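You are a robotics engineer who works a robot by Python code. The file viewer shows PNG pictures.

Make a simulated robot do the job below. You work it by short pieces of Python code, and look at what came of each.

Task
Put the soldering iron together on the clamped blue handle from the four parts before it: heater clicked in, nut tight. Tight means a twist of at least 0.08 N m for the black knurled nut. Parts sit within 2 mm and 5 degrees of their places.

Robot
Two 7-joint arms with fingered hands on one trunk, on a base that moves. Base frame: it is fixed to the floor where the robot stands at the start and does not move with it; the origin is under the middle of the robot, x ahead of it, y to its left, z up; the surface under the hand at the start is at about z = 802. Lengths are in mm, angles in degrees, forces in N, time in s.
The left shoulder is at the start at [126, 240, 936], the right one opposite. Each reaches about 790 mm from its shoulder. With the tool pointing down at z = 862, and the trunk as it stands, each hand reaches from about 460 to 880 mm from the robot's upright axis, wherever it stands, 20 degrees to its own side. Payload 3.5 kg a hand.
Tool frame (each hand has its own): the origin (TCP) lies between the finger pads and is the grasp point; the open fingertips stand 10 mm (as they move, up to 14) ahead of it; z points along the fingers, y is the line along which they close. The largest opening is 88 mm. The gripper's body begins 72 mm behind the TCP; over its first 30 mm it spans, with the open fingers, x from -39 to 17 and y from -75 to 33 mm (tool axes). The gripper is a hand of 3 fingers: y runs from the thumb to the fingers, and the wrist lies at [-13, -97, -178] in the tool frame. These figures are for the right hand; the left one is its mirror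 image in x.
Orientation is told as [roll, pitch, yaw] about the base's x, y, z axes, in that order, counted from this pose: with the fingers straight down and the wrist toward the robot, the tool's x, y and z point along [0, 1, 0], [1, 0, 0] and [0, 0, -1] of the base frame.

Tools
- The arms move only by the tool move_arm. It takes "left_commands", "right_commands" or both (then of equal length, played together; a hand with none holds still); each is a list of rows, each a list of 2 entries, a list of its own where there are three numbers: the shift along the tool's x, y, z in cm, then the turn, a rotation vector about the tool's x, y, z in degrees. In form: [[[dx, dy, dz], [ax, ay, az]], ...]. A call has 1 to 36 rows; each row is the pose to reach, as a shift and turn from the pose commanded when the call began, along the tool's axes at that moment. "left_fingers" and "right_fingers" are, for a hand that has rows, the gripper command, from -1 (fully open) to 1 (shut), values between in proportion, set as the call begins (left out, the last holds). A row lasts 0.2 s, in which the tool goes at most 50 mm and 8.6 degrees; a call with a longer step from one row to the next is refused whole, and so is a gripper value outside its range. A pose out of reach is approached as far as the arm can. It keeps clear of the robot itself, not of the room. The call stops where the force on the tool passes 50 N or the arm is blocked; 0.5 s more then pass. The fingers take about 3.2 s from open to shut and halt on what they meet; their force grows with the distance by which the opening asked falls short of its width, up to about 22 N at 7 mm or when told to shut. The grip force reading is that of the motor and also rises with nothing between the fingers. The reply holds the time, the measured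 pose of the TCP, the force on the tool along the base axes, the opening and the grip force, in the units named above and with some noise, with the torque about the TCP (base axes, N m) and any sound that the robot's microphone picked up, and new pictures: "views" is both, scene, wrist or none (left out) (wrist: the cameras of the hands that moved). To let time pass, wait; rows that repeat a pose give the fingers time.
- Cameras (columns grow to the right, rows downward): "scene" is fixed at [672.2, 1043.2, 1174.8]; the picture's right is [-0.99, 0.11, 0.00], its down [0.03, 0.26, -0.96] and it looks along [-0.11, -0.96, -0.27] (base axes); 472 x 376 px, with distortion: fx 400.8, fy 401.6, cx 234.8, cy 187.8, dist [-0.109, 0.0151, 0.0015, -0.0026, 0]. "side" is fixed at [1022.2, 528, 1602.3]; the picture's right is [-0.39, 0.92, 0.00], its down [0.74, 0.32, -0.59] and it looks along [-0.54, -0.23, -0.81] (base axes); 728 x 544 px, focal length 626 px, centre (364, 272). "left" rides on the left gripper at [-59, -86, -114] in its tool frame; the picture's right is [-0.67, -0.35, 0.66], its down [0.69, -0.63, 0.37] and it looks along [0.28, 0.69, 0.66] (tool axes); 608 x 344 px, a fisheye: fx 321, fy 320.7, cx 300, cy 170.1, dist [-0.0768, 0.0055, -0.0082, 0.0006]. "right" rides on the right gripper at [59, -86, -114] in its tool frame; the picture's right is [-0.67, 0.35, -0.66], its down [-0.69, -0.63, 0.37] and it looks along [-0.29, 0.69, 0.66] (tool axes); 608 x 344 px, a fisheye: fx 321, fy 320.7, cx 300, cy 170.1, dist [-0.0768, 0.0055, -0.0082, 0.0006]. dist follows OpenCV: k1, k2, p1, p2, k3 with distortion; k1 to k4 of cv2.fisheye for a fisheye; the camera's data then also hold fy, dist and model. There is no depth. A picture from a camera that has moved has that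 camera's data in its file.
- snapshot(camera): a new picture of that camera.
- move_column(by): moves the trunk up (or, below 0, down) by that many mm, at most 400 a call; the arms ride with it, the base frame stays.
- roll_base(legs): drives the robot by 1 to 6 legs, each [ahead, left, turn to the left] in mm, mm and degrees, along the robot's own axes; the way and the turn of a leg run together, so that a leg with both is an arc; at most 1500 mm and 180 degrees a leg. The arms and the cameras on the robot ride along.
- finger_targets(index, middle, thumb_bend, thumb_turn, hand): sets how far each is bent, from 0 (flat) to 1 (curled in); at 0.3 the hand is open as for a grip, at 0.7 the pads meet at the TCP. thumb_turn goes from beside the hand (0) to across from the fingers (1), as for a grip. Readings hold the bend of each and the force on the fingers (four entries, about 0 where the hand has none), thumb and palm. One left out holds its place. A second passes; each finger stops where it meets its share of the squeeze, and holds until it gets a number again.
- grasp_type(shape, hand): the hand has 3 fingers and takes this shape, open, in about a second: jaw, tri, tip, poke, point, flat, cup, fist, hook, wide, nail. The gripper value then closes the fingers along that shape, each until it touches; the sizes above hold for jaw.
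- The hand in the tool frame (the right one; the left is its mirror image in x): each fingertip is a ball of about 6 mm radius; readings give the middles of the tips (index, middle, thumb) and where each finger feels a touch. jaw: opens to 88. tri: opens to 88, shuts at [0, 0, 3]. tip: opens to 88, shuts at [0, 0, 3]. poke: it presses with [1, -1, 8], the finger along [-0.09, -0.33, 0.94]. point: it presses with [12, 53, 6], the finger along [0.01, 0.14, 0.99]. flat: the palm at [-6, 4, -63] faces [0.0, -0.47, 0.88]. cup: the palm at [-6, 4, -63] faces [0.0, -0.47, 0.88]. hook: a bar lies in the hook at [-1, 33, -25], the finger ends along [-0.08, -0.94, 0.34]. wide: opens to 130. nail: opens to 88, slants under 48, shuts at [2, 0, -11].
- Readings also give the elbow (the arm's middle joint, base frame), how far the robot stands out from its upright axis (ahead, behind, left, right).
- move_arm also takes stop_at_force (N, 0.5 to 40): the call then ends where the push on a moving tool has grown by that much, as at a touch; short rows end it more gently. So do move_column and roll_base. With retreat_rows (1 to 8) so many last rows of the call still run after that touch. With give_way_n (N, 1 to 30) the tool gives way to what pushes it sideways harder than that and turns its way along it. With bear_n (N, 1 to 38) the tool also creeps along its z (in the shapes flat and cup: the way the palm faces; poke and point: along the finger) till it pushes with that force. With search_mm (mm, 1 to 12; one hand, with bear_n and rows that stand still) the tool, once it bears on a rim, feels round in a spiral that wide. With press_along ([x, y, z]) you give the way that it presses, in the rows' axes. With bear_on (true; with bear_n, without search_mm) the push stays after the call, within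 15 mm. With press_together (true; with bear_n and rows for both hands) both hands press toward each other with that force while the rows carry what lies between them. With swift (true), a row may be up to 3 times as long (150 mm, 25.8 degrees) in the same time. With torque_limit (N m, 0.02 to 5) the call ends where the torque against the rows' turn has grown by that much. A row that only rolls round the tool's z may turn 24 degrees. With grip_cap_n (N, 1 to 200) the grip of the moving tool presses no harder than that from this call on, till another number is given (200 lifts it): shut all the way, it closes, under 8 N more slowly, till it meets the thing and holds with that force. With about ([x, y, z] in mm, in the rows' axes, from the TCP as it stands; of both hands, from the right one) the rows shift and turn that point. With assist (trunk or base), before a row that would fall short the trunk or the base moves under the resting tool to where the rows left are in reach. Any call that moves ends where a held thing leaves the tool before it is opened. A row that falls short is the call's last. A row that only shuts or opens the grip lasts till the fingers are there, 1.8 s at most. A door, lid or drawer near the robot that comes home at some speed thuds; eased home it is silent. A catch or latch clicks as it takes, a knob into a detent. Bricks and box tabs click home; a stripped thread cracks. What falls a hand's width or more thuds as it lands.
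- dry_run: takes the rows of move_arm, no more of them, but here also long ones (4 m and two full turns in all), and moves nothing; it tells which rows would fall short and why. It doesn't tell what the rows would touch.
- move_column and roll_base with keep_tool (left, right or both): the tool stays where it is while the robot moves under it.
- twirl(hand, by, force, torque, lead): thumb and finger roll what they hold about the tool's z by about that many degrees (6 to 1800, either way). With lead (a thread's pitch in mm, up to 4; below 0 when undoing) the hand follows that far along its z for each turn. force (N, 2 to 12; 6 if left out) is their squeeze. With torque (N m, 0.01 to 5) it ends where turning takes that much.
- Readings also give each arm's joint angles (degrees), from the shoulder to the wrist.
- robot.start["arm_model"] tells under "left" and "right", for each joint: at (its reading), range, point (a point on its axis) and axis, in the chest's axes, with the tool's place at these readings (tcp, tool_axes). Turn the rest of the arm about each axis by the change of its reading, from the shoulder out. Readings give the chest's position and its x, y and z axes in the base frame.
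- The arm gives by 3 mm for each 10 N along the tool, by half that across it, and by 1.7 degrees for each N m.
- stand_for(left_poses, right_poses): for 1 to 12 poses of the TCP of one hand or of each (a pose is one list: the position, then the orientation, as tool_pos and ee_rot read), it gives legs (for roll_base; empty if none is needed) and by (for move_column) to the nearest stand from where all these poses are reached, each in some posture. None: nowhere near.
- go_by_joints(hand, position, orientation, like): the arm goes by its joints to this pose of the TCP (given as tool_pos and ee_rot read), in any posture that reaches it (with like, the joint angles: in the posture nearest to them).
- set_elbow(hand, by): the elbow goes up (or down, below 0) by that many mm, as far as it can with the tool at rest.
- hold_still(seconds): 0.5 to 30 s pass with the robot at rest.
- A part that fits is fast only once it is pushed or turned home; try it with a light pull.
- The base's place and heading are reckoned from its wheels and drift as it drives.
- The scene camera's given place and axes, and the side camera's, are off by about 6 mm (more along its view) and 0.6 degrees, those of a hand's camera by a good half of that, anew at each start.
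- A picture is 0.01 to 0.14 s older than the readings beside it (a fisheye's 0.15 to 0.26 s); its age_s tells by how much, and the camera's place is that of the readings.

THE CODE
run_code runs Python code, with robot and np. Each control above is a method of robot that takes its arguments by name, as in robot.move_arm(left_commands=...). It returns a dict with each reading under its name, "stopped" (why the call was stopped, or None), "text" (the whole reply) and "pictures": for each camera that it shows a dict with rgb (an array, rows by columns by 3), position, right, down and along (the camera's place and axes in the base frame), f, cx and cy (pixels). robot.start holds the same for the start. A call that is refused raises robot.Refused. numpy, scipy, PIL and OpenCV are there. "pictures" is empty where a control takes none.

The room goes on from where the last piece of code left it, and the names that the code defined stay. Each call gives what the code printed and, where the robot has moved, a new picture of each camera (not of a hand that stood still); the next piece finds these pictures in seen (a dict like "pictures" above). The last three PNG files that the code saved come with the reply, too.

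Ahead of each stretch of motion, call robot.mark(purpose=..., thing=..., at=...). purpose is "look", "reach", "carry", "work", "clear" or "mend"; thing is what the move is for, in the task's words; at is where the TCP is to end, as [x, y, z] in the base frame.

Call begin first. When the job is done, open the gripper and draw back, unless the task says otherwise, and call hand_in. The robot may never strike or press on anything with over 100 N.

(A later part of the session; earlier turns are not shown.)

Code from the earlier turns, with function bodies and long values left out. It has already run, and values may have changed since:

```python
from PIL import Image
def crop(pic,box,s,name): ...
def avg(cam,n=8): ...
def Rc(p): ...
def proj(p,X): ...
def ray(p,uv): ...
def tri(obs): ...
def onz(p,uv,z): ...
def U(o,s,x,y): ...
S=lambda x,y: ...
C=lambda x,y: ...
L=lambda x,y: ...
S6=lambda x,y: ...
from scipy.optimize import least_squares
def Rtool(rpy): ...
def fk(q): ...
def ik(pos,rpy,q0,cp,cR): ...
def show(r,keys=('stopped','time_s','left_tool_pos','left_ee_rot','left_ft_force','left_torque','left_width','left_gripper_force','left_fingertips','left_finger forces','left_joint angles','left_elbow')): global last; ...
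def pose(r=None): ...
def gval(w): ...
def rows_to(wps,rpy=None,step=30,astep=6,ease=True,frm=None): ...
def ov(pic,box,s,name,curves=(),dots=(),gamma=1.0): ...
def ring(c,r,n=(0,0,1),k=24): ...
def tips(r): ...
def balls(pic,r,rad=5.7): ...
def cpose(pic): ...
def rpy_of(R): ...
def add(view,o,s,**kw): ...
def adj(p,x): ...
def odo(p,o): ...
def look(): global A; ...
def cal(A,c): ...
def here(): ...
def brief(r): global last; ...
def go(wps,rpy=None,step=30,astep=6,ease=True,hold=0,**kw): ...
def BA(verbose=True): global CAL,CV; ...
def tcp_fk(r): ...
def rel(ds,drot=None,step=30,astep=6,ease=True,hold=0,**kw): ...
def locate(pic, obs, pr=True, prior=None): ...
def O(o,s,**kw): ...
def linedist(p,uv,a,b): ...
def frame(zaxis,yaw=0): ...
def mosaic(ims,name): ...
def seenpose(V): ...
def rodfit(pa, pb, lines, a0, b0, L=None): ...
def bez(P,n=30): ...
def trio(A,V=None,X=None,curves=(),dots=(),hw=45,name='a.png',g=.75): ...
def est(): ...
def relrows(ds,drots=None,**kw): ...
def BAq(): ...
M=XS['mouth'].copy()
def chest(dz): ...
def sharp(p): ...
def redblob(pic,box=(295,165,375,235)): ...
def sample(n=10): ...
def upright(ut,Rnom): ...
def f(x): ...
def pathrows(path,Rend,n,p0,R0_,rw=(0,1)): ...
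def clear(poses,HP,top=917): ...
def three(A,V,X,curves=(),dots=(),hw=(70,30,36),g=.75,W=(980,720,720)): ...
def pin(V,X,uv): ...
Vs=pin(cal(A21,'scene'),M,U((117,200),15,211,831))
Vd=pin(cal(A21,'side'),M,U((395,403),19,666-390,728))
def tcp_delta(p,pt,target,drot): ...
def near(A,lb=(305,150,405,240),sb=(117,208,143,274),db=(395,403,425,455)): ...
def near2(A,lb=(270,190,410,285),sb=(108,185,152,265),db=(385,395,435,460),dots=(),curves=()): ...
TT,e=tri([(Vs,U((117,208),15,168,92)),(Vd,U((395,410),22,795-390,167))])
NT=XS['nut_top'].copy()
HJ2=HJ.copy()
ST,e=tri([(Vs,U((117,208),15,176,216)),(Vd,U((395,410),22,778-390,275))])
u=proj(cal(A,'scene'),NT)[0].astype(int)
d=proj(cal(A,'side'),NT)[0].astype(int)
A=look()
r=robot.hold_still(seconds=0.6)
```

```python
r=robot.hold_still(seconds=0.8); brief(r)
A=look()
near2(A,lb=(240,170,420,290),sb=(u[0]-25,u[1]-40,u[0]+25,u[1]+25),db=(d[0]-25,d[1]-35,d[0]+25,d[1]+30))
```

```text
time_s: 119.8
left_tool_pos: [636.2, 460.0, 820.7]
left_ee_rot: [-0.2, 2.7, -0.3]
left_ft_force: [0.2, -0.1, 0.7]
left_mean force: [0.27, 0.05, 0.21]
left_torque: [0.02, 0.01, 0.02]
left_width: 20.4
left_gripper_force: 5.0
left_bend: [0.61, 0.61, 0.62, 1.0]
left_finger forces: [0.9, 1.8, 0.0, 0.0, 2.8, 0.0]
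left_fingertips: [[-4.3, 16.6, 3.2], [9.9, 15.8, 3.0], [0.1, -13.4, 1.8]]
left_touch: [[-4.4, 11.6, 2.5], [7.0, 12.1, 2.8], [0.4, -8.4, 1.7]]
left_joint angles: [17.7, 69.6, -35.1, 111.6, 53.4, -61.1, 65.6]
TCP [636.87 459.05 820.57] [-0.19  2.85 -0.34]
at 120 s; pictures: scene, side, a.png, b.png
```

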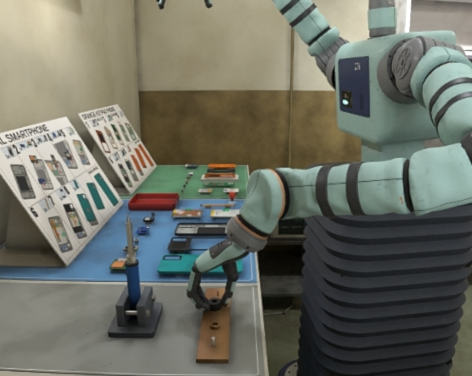

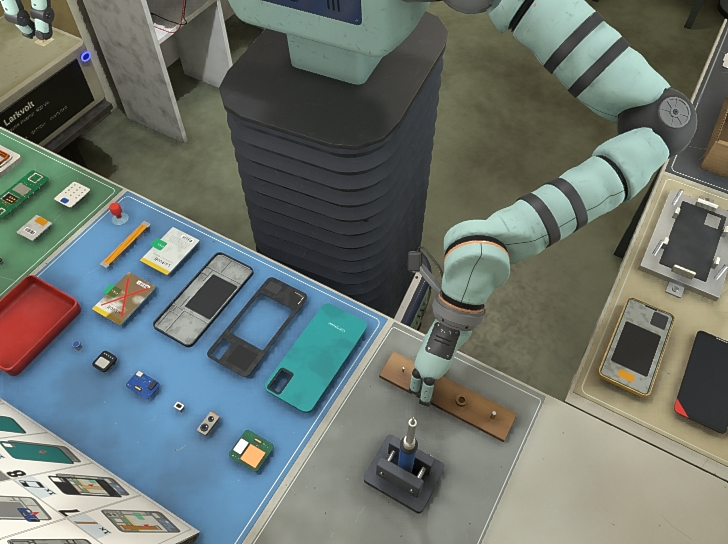

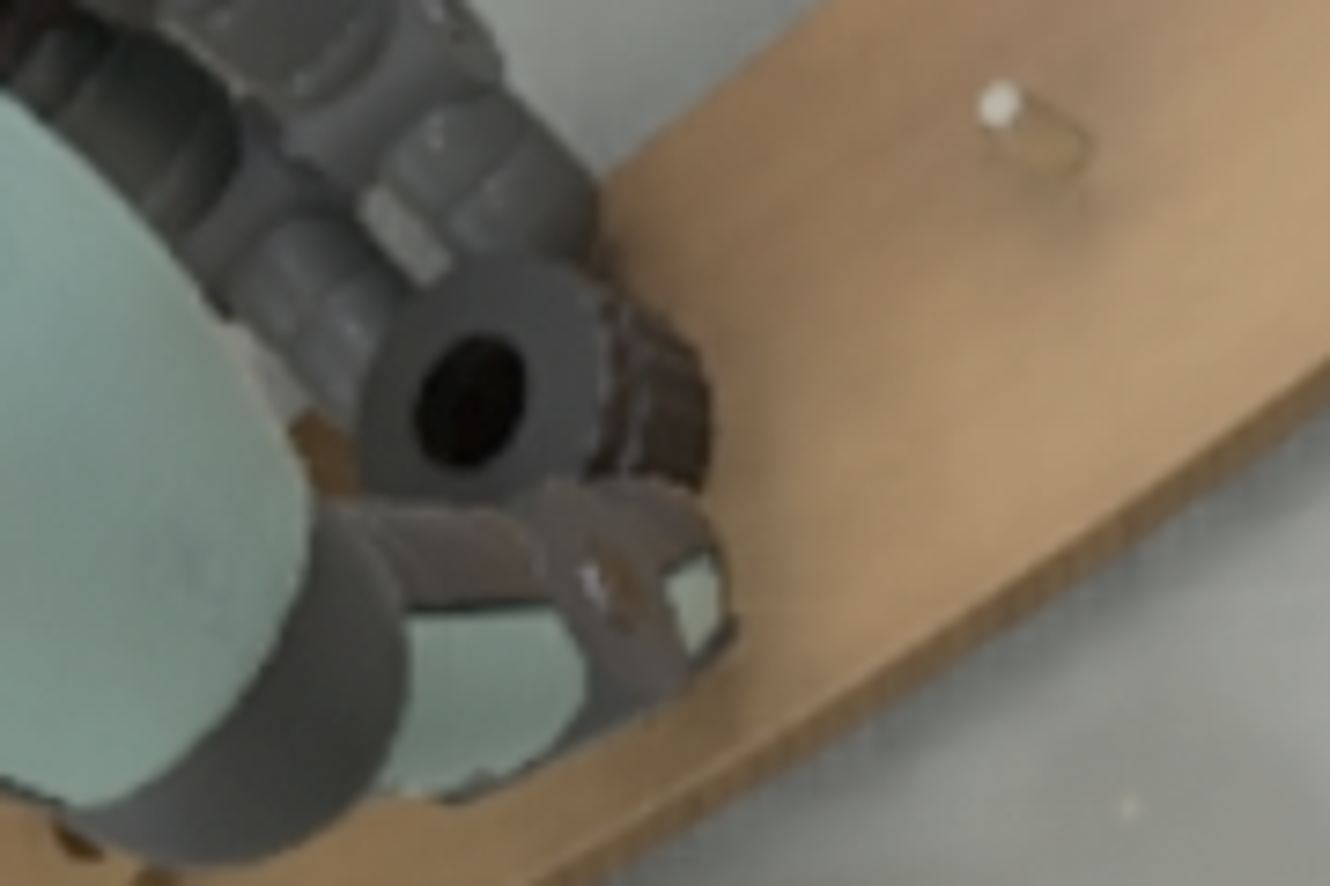

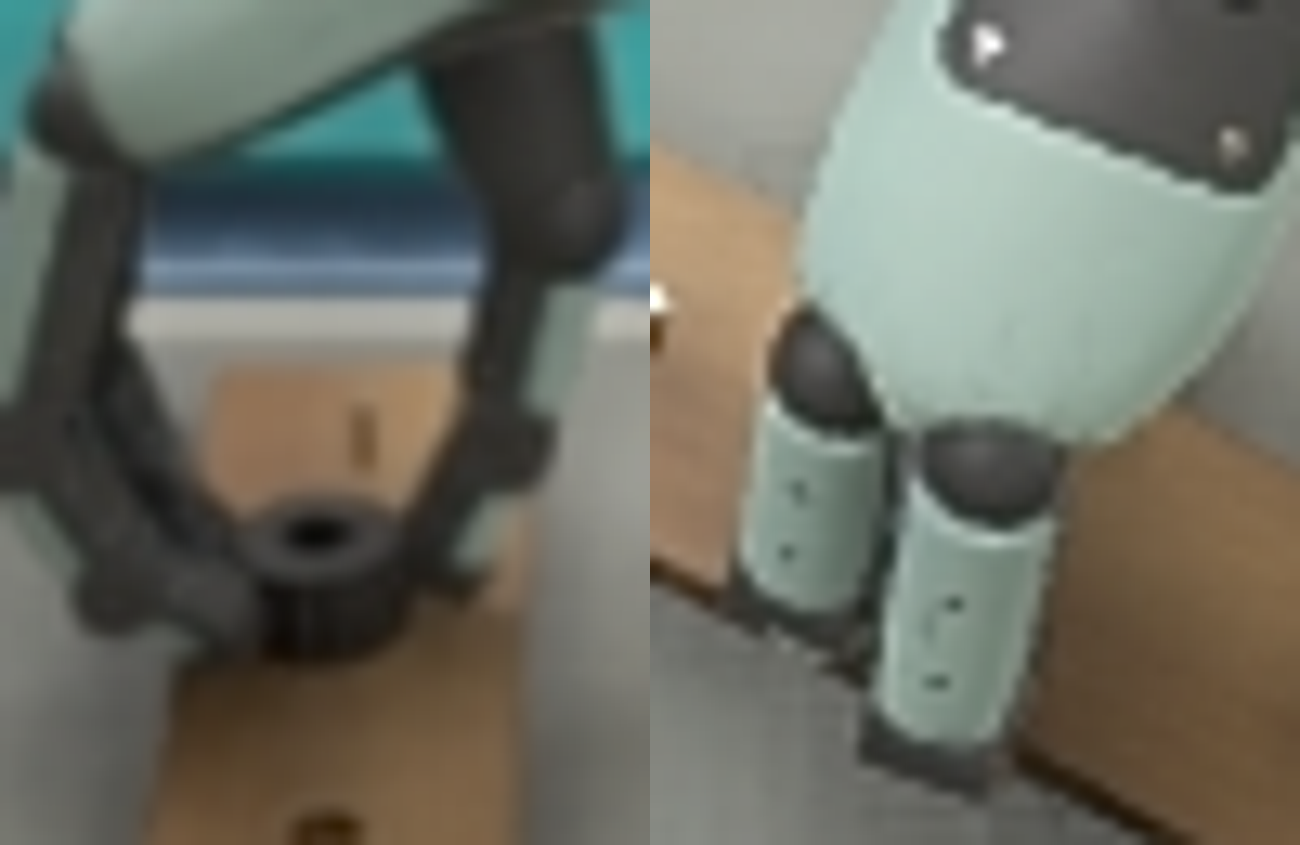

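```python
A0=A
robot.mark(purpose='carry',thing='black knurled nut',at=[760,473,997])
r=relrows([[0,0,0],[0,0,0],[0,0,0],[0,0,2],[0,0,7],[0,0,14]],left_fingers=1,grip_cap_n=10)
A=look()
u=proj(cal(A,'scene'),NT+[2,0,14])[0].astype(int)
near2(A,lb=(240,170,420,290),sb=(u[0]-25,u[1]-40,u[0]+25,u[1]+25),db=(d[0]-25,d[1]-35,d[0]+25,d[1]+30)); print(u)
```

```text
time_s: 121.4
left_tool_pos: [635.1, 460.4, 834.8]
left_ee_rot: [-0.2, 2.7, -0.3]
left_ft_force: [-0.1, -0.4, -0.1]
left_torque: [0.01, 0.01, -0.02]
left_width: 18.2
left_gripper_force: 7.1
left_bend: [0.62, 0.61, 0.64, 1.0]
left_finger forces: [2.4, 3.6, 0.0, 0.1, 5.3, 0.0]
left_fingertips: [[-4.8, 15.5, 2.0], [8.9, 16.2, 2.9], [0.1, -12.2, 1.9]]
left_touch: [[-2.7, 11.4, 2.8], [7.1, 12.3, 2.8], [0.2, -7.0, 1.8]]
left_joint angles: [18.1, 71.3, -34.3, 113.4, 55.4, -62.3, 66.3]
left joints allow a turn about the tool's z of: [270.0, -80.0]
TCP [636.44 458.55 835.73] [-0.26  2.9  -0.3 ]
[214 293]
at 121 s; pictures: scene, left, side, a.png, b.png
```

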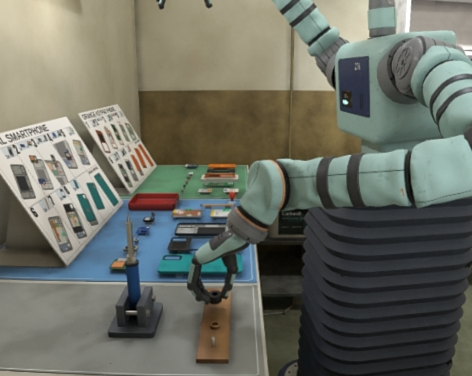

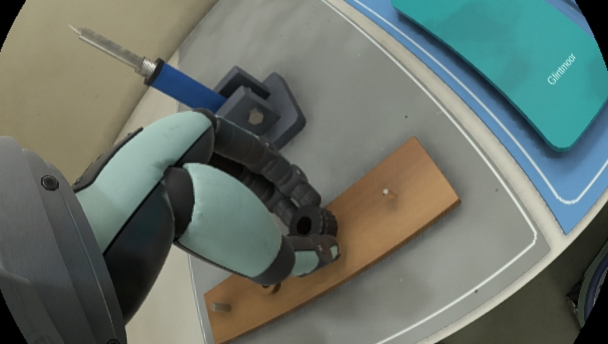

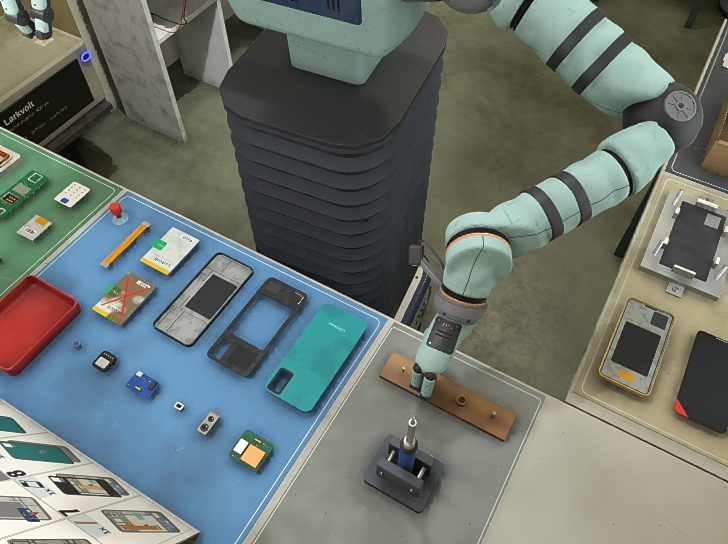

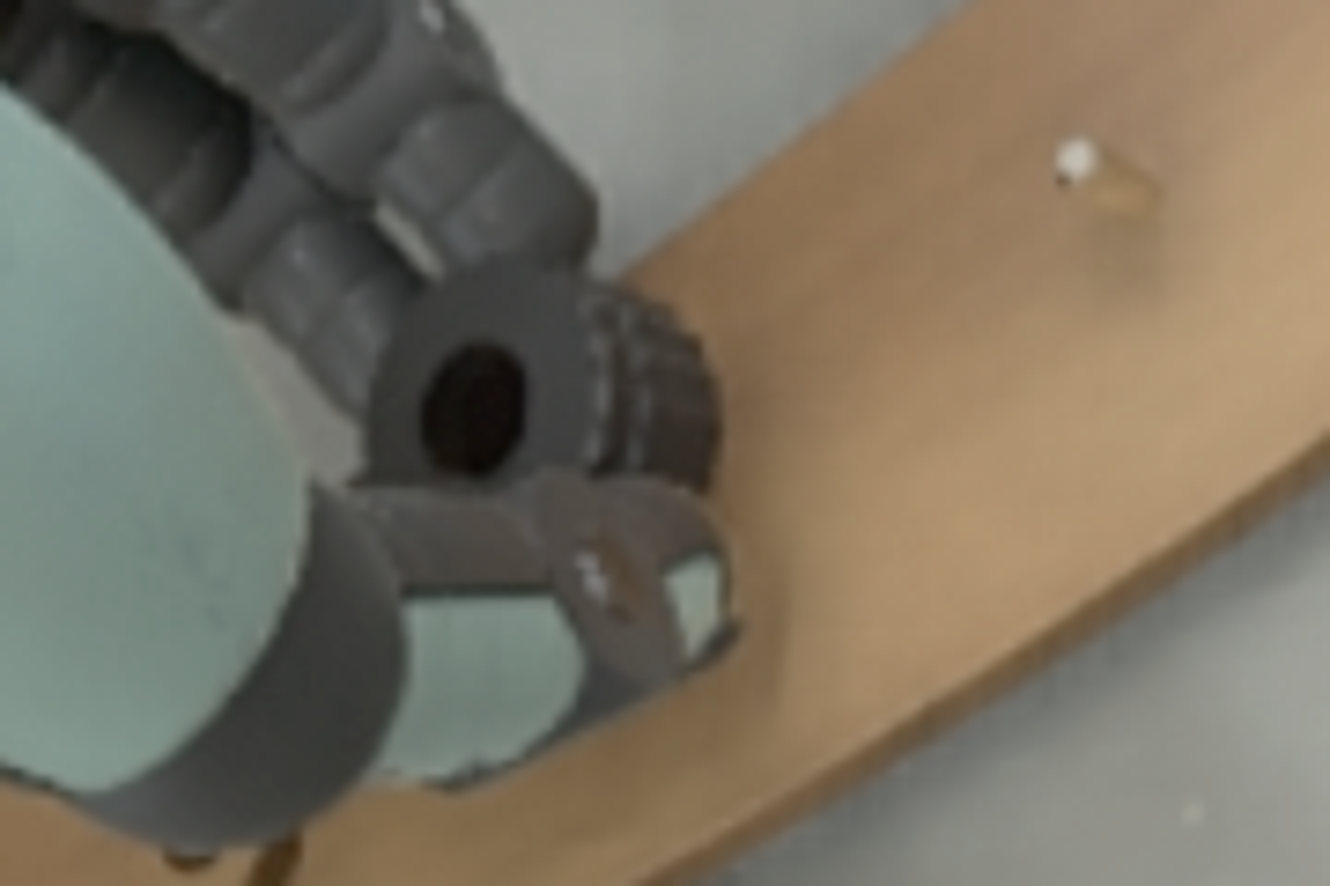

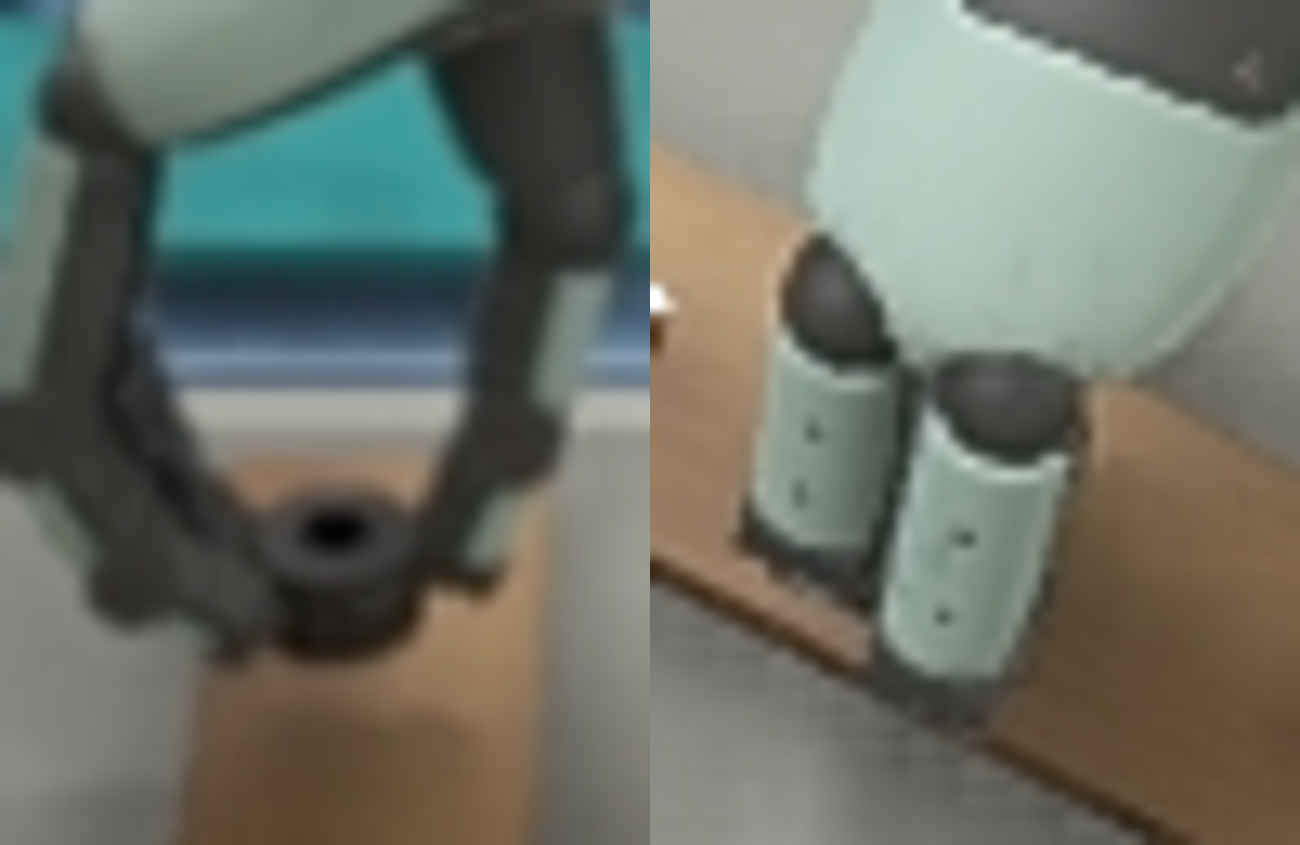

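```python
A1=A
def crop(pic,box,s,lo=0,hi=130):
    a=np.clip((pic['rgb'].astype(float)-lo)/(hi-lo),0,1)*255
    im=Image.fromarray(a.astype(np.uint8)).crop(box); return im.resize((int(im.width*s),int(im.height*s)),Image.BICUBIC)
LB=(282,197,346,247)
mosaic([crop(A0['left'],LB,12),crop(A1['left'],LB,12)],'a.png')
mosaic([crop(A0['scene'],(200,290,228,316),26,0,110),crop(A1['scene'],(200,283,228,309),26,0,110)],'b.png')
```

```text
at 121 s; pictures: a.png, b.png
```

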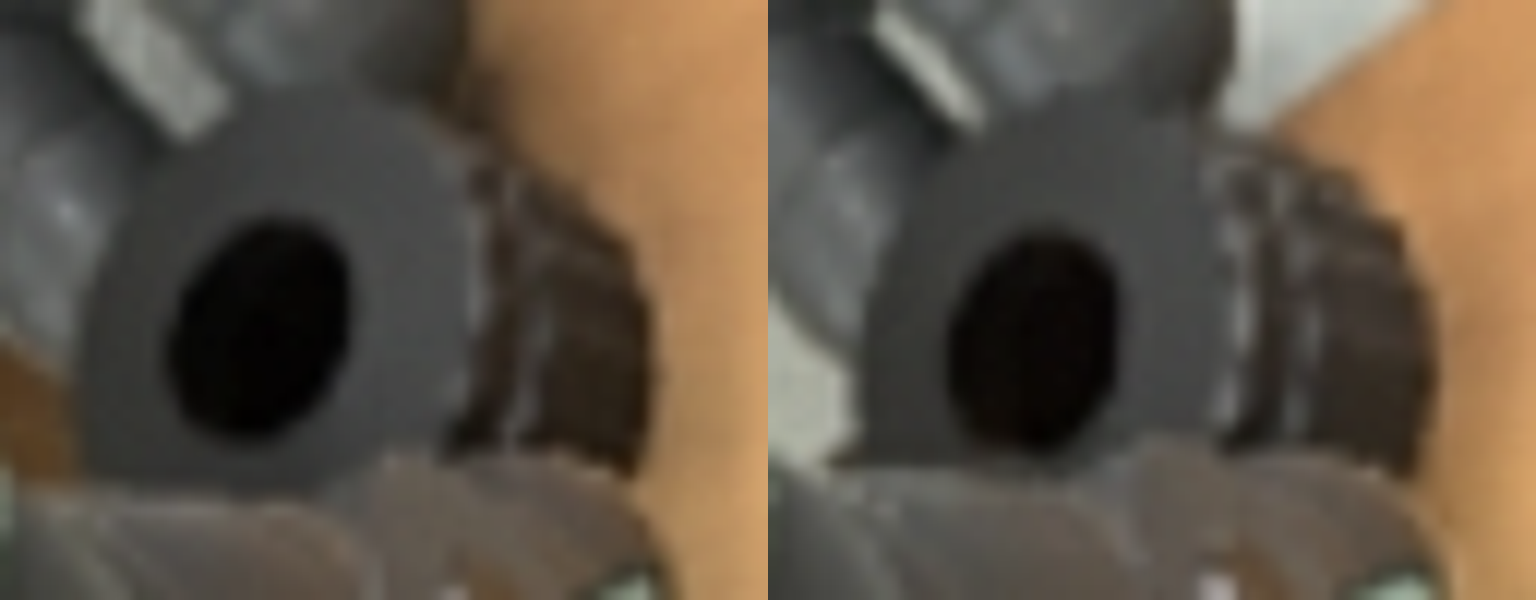

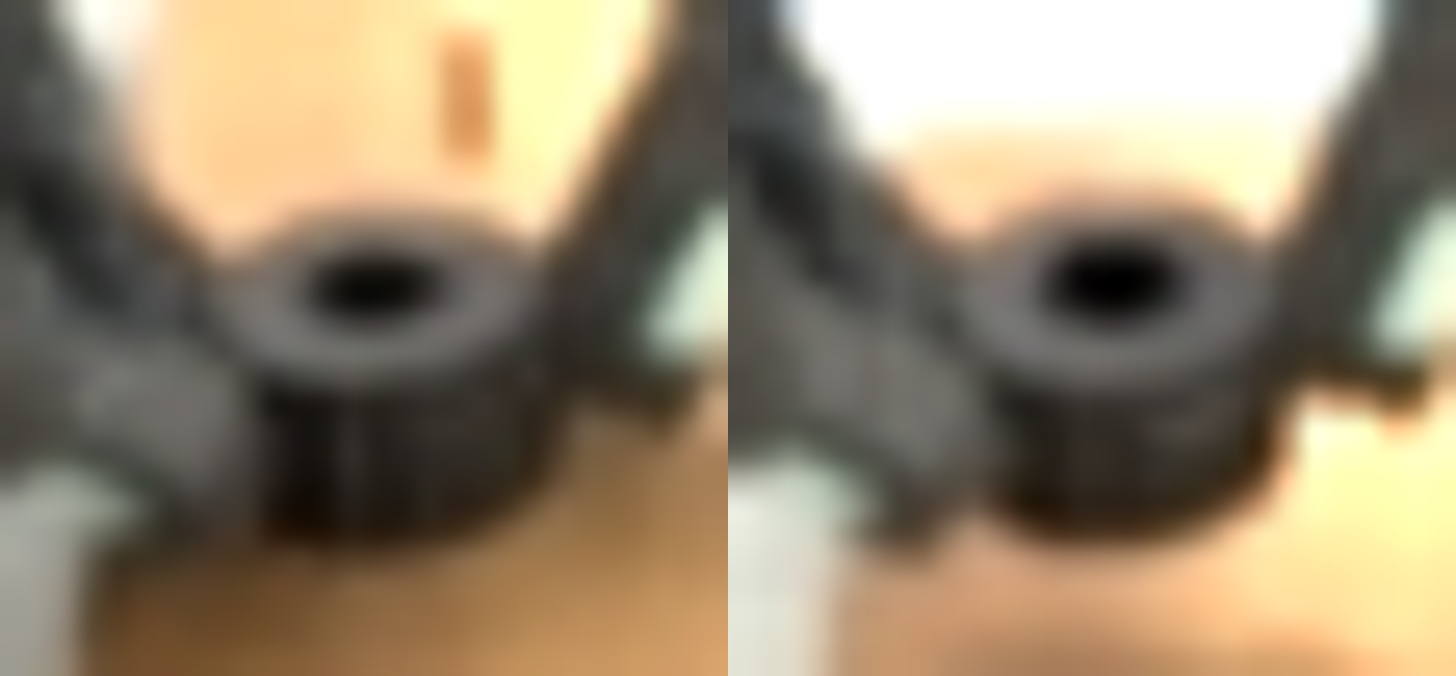

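```python
from scipy.ndimage import map_coordinates
def holepts(pic,c,rmax=14,n=48):
    g=pic['rgb'].astype(float).mean(2); out=[]
    for t in np.linspace(0,2*np.pi,n,endpoint=False):
        s=np.arange(0,rmax,.05); v=map_coordinates(g,[c[1]+s*np.sin(t),c[0]+s*np.cos(t)],order=1)
        lo=np.median(v[:60]); i0=np.argmax(v>lo+14); hi=np.median(v[i0+30:i0+50]) if i0+35<len(v) else v[-1]
        i=np.argmax(v>(lo+hi)/2); out.append([c[0]+s[i]*np.cos(t),c[1]+s[i]*np.sin(t)])
    return np.array(out)
def nvec(a,b): v=np.array([np.tan(np.radians(a)),np.tan(np.radians(b)),1]); return v/np.linalg.norm(v)
def circres(V,pts,c,n,rad):
    out=[]
    for uv in pts:
        dd=ray(V,uv); t=((c-V['position'])@n)/(dd@n); out.append(np.linalg.norm(V['position']+t*dd-c)-rad)
    return np.array(out)
V0=cal(A0,'left'); V1=cal(A1,'left')
h0=holepts(A0['left'],U(LB,12,258,328)); h1=holepts(A1['left'],U(LB,12,1034-768,342))
s=least_squares(lambda x:circres(V0,h0,np.r_[x[:2],822.74],nvec(*x[2:4]),x[4]),[638,461,0,0,4.7],loss='soft_l1',f_scale=.1); print('A0',s.x,s.fun.std()); rh=s.x[4]; c0=np.r_[s.x[:2],822.74]
p0,R0_=seenpose(V0); print('c tool',R0_.T@(c0-p0))
p1,R1_=seenpose(V1); cc=p1+R1_@(R0_.T@(c0-p0))
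s=least_squares(lambda x:np.r_[circres(V1,h1,x[:3],nvec(*x[3:5]),x[5]),(x[:3]-cc)*.1],np.r_[cc,0,0,rh],loss='soft_l1',f_scale=.1); print('A1',s.x,s.fun.std()); c1=s.x[:3]; n1=nvec(*s.x[3:5]); print('c tool',R1_.T@(c1-p1))
def nutc(c,n): return [ring(c,rh,n),ring(c,10.5,n,40),ring(c-14*n,11.0,n,40)]
def ovc(pic,box,s,curves,hi=130,dots=()):
    q=dict(pic); q['rgb']=(np.clip(pic['rgb']/hi,0,1)*255).astype(np.uint8); return ov(q,box,s,None,curves=curves,dots=dots)
mosaic([ovc(V0,LB,12,nutc(c0,nvec(0,0))),ovc(V1,LB,12,nutc(c1,n1))],'a.png')
```

```text
A0 [639.8  461.06   2.53  -2.61   4.74] 0.07770062168125969
c tool [ 2.03  2.81 -2.32]
A1 [638.67 460.73 837.82  -1.     2.87   4.71] 0.11078687796757557
c tool [ 2.18  2.12 -2.21]
at 121 s; pictures: a.png
```

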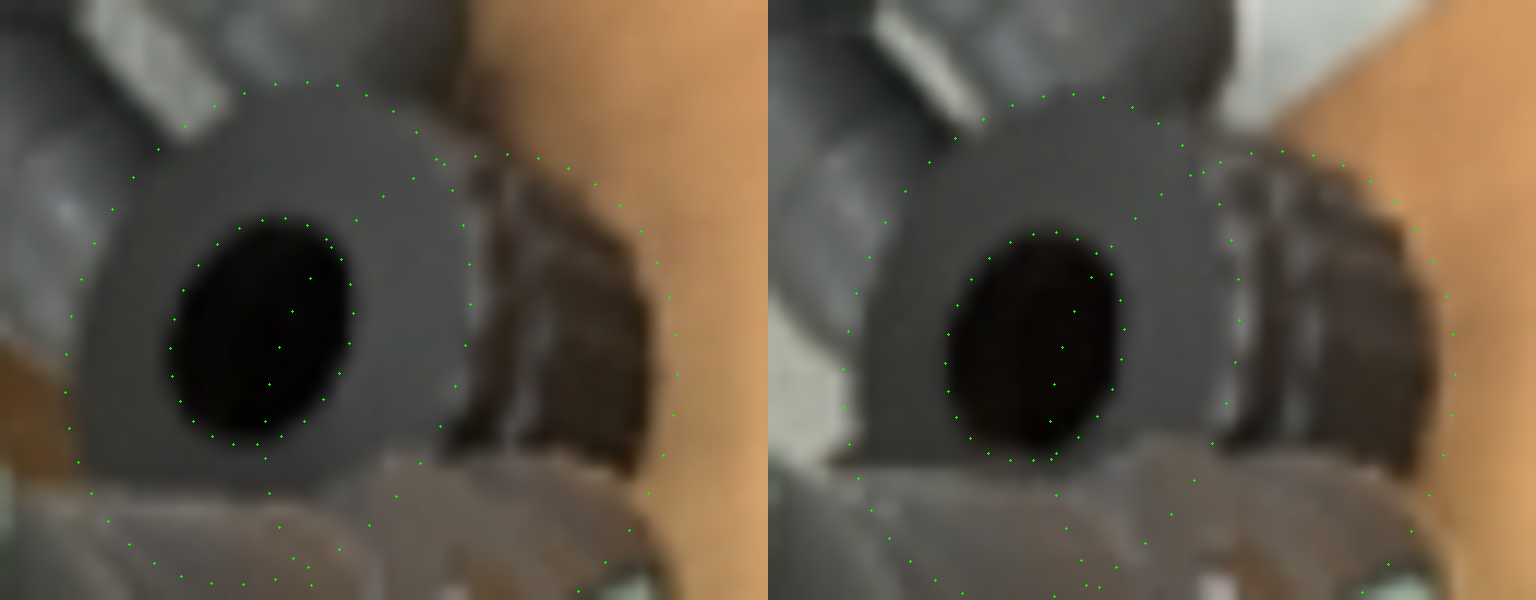

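```python
nt=R1_.T@nvec(-1.3,3.1); ctop=R1_.T@(c1-p1)
ax=(TT-M)/np.linalg.norm(TT-M)
Rn=upright(nt,Rtool([0,3,0])); print(rpy_of(Rn), nt, ctop)
tgt=TT+[0,0,18]-Rn@ctop; print(tgt)
p0,R0_=est()
path=bez([p0,p0+[0,0,110],[660,463,1040],[tgt[0]-5,tgt[1],1045],tgt])
rows,poses=pathrows(path,Rn,14,p0,R0_,(0.1,0.8)); print(clear(poses,HJ2,top=984)); print([np.round(p) for p,_ in poses])
print(robot.dry_run(left_commands=rows)['text'])
```

```text
[2.84 4.21 0.18] [ 0.05 -0.07 -1.  ] [ 2.18  2.12 -2.21]
[759.4  472.8  998.09]
[29, 30, 33, 45, 65, 59, 48, 41, 37, 31, 27, 17, 9, 6]
[array([636., 459., 839.]), array([636., 460., 850.]), array([637., 460., 868.]), array([639., 460., 890.]), array([642., 460., 915.]), array([649., 461., 942.]), array([659., 462., 969.]), array([675., 464., 994.]), array([ 695.,  466., 1013.]), array([ 718.,  469., 1023.]), array([ 740.,  471., 1022.]), array([ 754.,  472., 1012.]), array([ 759.,  473., 1002.]), array([759., 473., 998.])]
every row is in reach
left fingertips at the last pose, as now bent (base frame): [[776.0, 468.0, 994.0], [775.0, 482.0, 994.0], [748.0, 473.0, 997.0]]
at 121 s; pictures: scene, side
```

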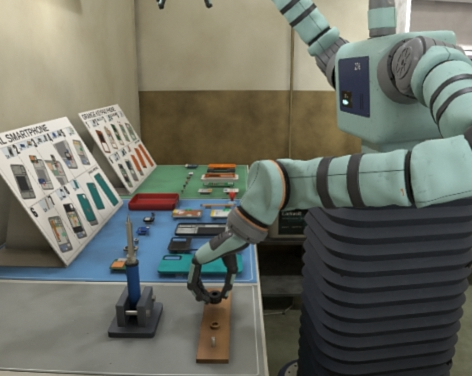

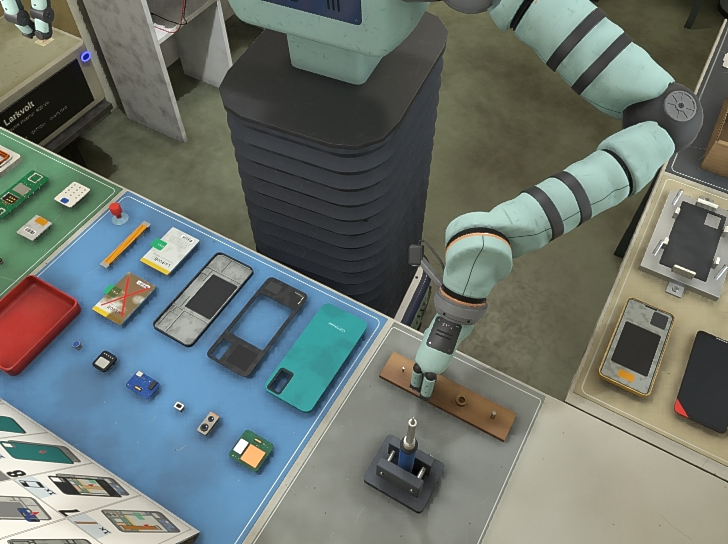

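```python
robot.mark(purpose='carry',thing='black knurled nut',at=tgt.round(1).tolist())
r=robot.move_arm(left_commands=rows); brief(r)
A=look(); A2=A; r2=r
print(proj(Vs,TT),proj(Vd,TT),proj(cal(A,'left'),[TT,ST,M]))
near2(A,lb=(270,190,430,290),sb=(105,190,155,265),db=(385,385,440,460),dots=[TT,ST,M],curves=[ring(M,7),ring(ST,4.6)])
```

```text
time_s: 124.6
left_tool_pos: [759.5, 473.7, 997.4]
left_ee_rot: [3.0, 4.2, 0.4]
left_ft_force: [-0.3, 0.8, 0.6]
left_torque: [0.0, 0.01, -0.01]
left_width: 17.2
left_gripper_force: 6.7
left_bend: [0.62, 0.62, 0.64, 1.0]
left_finger forces: [2.5, 4.0, 0.1, 0.1, 6.0, 0.1]
left_fingertips: [[-5.0, 15.1, 2.3], [8.8, 14.4, 2.6], [-1.1, -13.5, 2.1]]
left_touch: [[-3.2, 12.6, 2.2], [7.4, 10.9, 2.4], [0.1, -8.0, 1.5]]
left_joint angles: [50.0, 68.3, -33.9, 94.4, 85.0, -86.8, 56.7]
left joints allow a turn about the tool's z of: [100.0, -80.0]
TCP [759.05 472.52 997.07] [2.82 4.25 0.29]
[[127.85 213.55]] [[412.89 417.32]] [[324.07 230.3 ]
 [337.5  233.36]
 [379.47 242.2 ]]
at 125 s; pictures: scene, left, side, a.png, b.png
```

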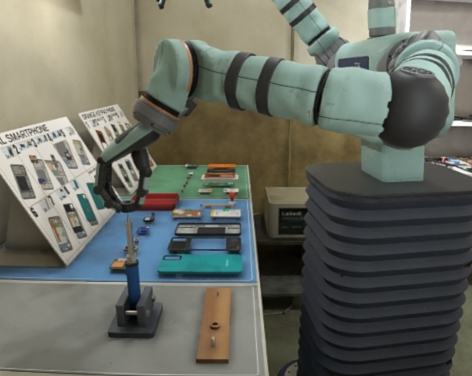

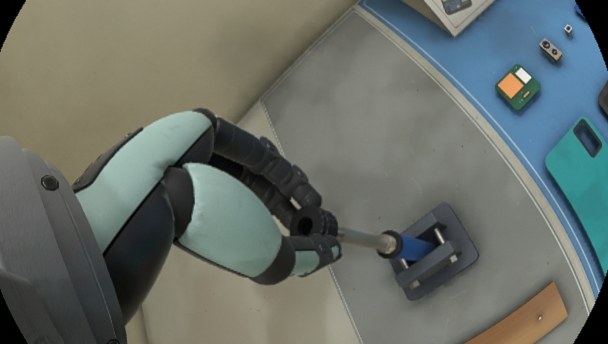

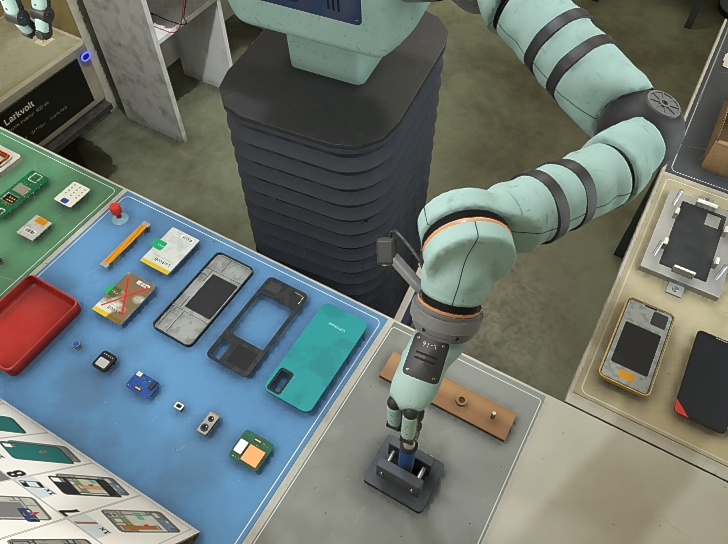

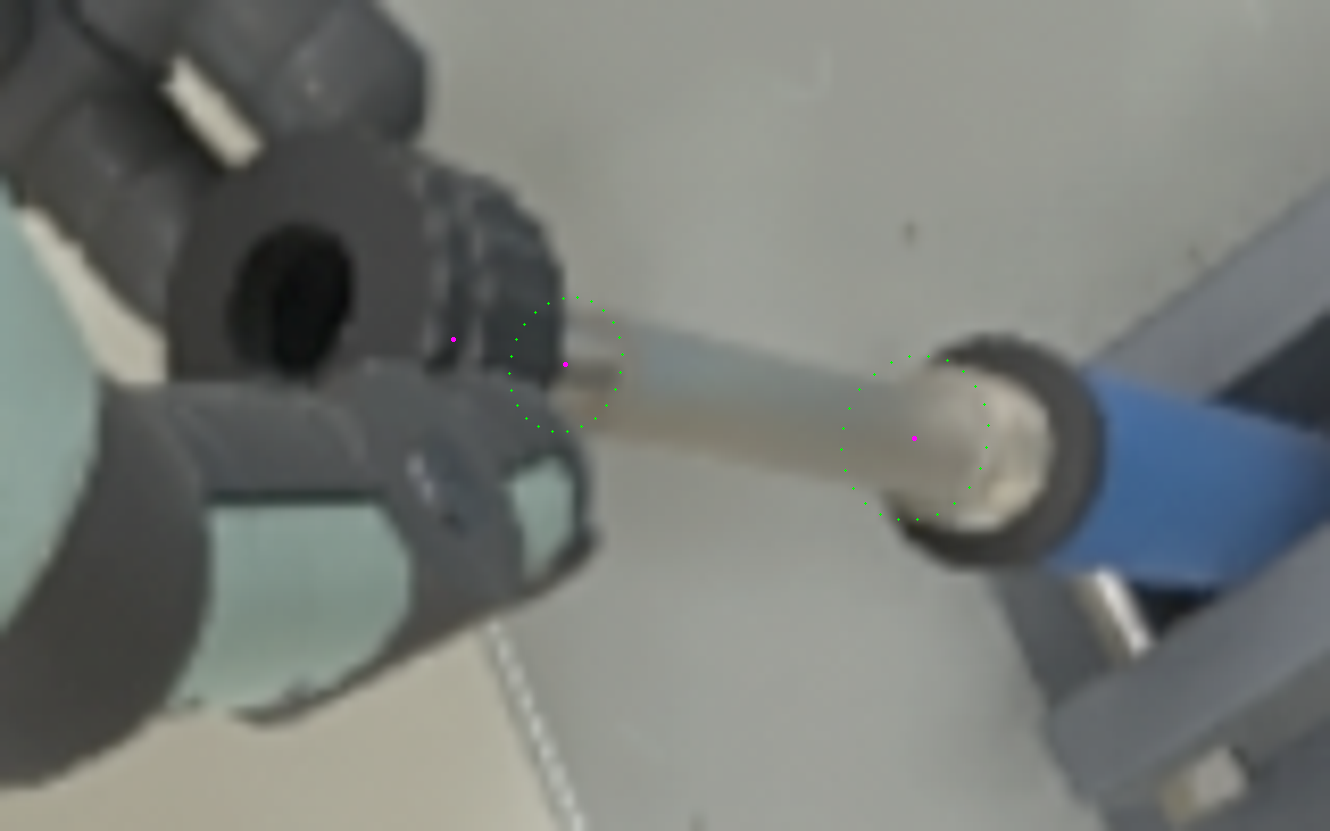

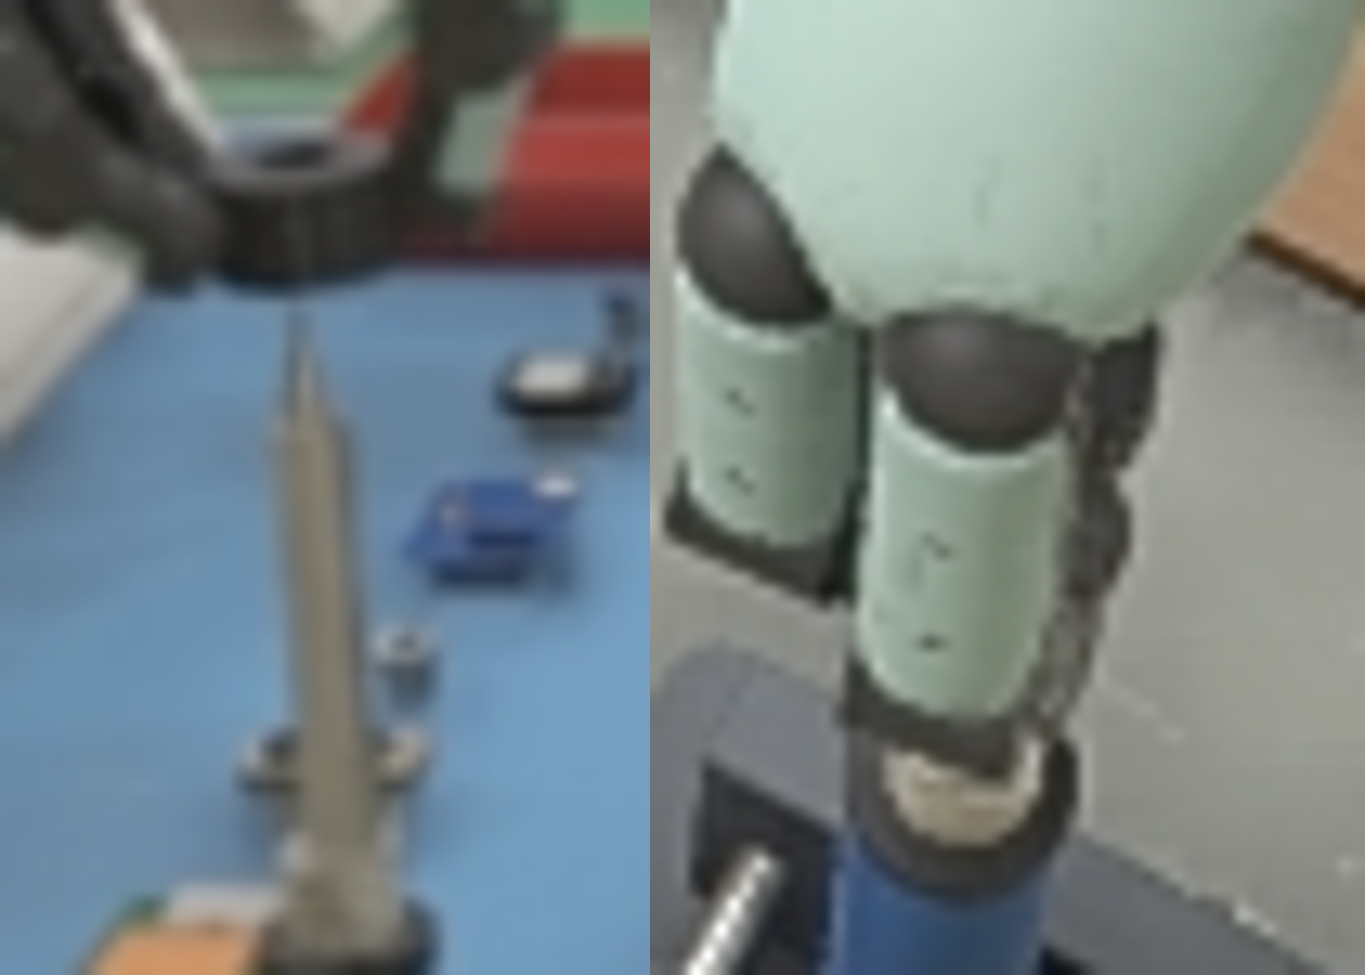

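```python
V=cal(A,'left'); p,R=seenpose(V); cc=p+R@ctop
h=holepts(A['left'],U((270,190),1330/160,292,300))
s=least_squares(lambda x:np.r_[circres(V,h,x[:3],nvec(*x[3:5]),x[5]),(x[:3]-cc)*.1],np.r_[cc,0,0,rh],loss='soft_l1',f_scale=.1); print('A2',s.x,s.fun.std(),R.T@(s.x[:3]-p))
ctop=R.T@(s.x[:3]-p)
robot.mark(purpose='carry',thing='black knurled nut',at=[760,473.5,974])
dz=975.5-s.x[2]
r=relrows([np.r_[0.7*min(1,2*f),0.5*min(1,2*f),dz*f] for f in (0.1,0.3,0.5,0.7,0.87,0.96,1)],stop_at_force=3)
print(tcp_fk(r)-tcp_fk(r2))
A=look(); A3=A; r3=r
near2(A,lb=(270,190,400,280),sb=(105,200,155,265),db=(385,385,440,450),dots=[TT,ST,M],curves=[ring(M,7)])
```

```text
A2 [760.81 474.23 999.16  -1.67  -2.57   4.54] 0.17550940387551495 [ 1.82  1.62 -2.13]
time_s: 126.5
left_tool_pos: [761.0, 474.1, 973.5]
left_ee_rot: [3.0, 4.2, 0.4]
left_ft_force: [1.8, -0.7, -1.0]
left_torque: [0.01, -0.02, 0.0]
left_width: 17.7
left_gripper_force: 7.4
left_bend: [0.62, 0.62, 0.64, 1.0]
left_finger forces: [2.5, 4.2, 0.1, 0.0, 6.4, 0.0]
left_fingertips: [[-4.5, 15.5, 3.1], [9.8, 14.5, 2.2], [-0.1, -13.0, 1.5]]
left_touch: [[-3.2, 12.0, 2.9], [7.0, 12.2, 2.6], [-0.1, -9.0, 2.0]]
left_joint angles: [47.9, 66.9, -34.5, 93.7, 81.8, -83.8, 55.7]
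left joints allow a turn about the tool's z of: [100.0, -80.0]
[  0.86  -0.46 -23.67]
TCP [761.43 474.79 973.81] [2.92 4.22 0.36]
at 127 s; pictures: scene, left, side, a.png, b.png
```

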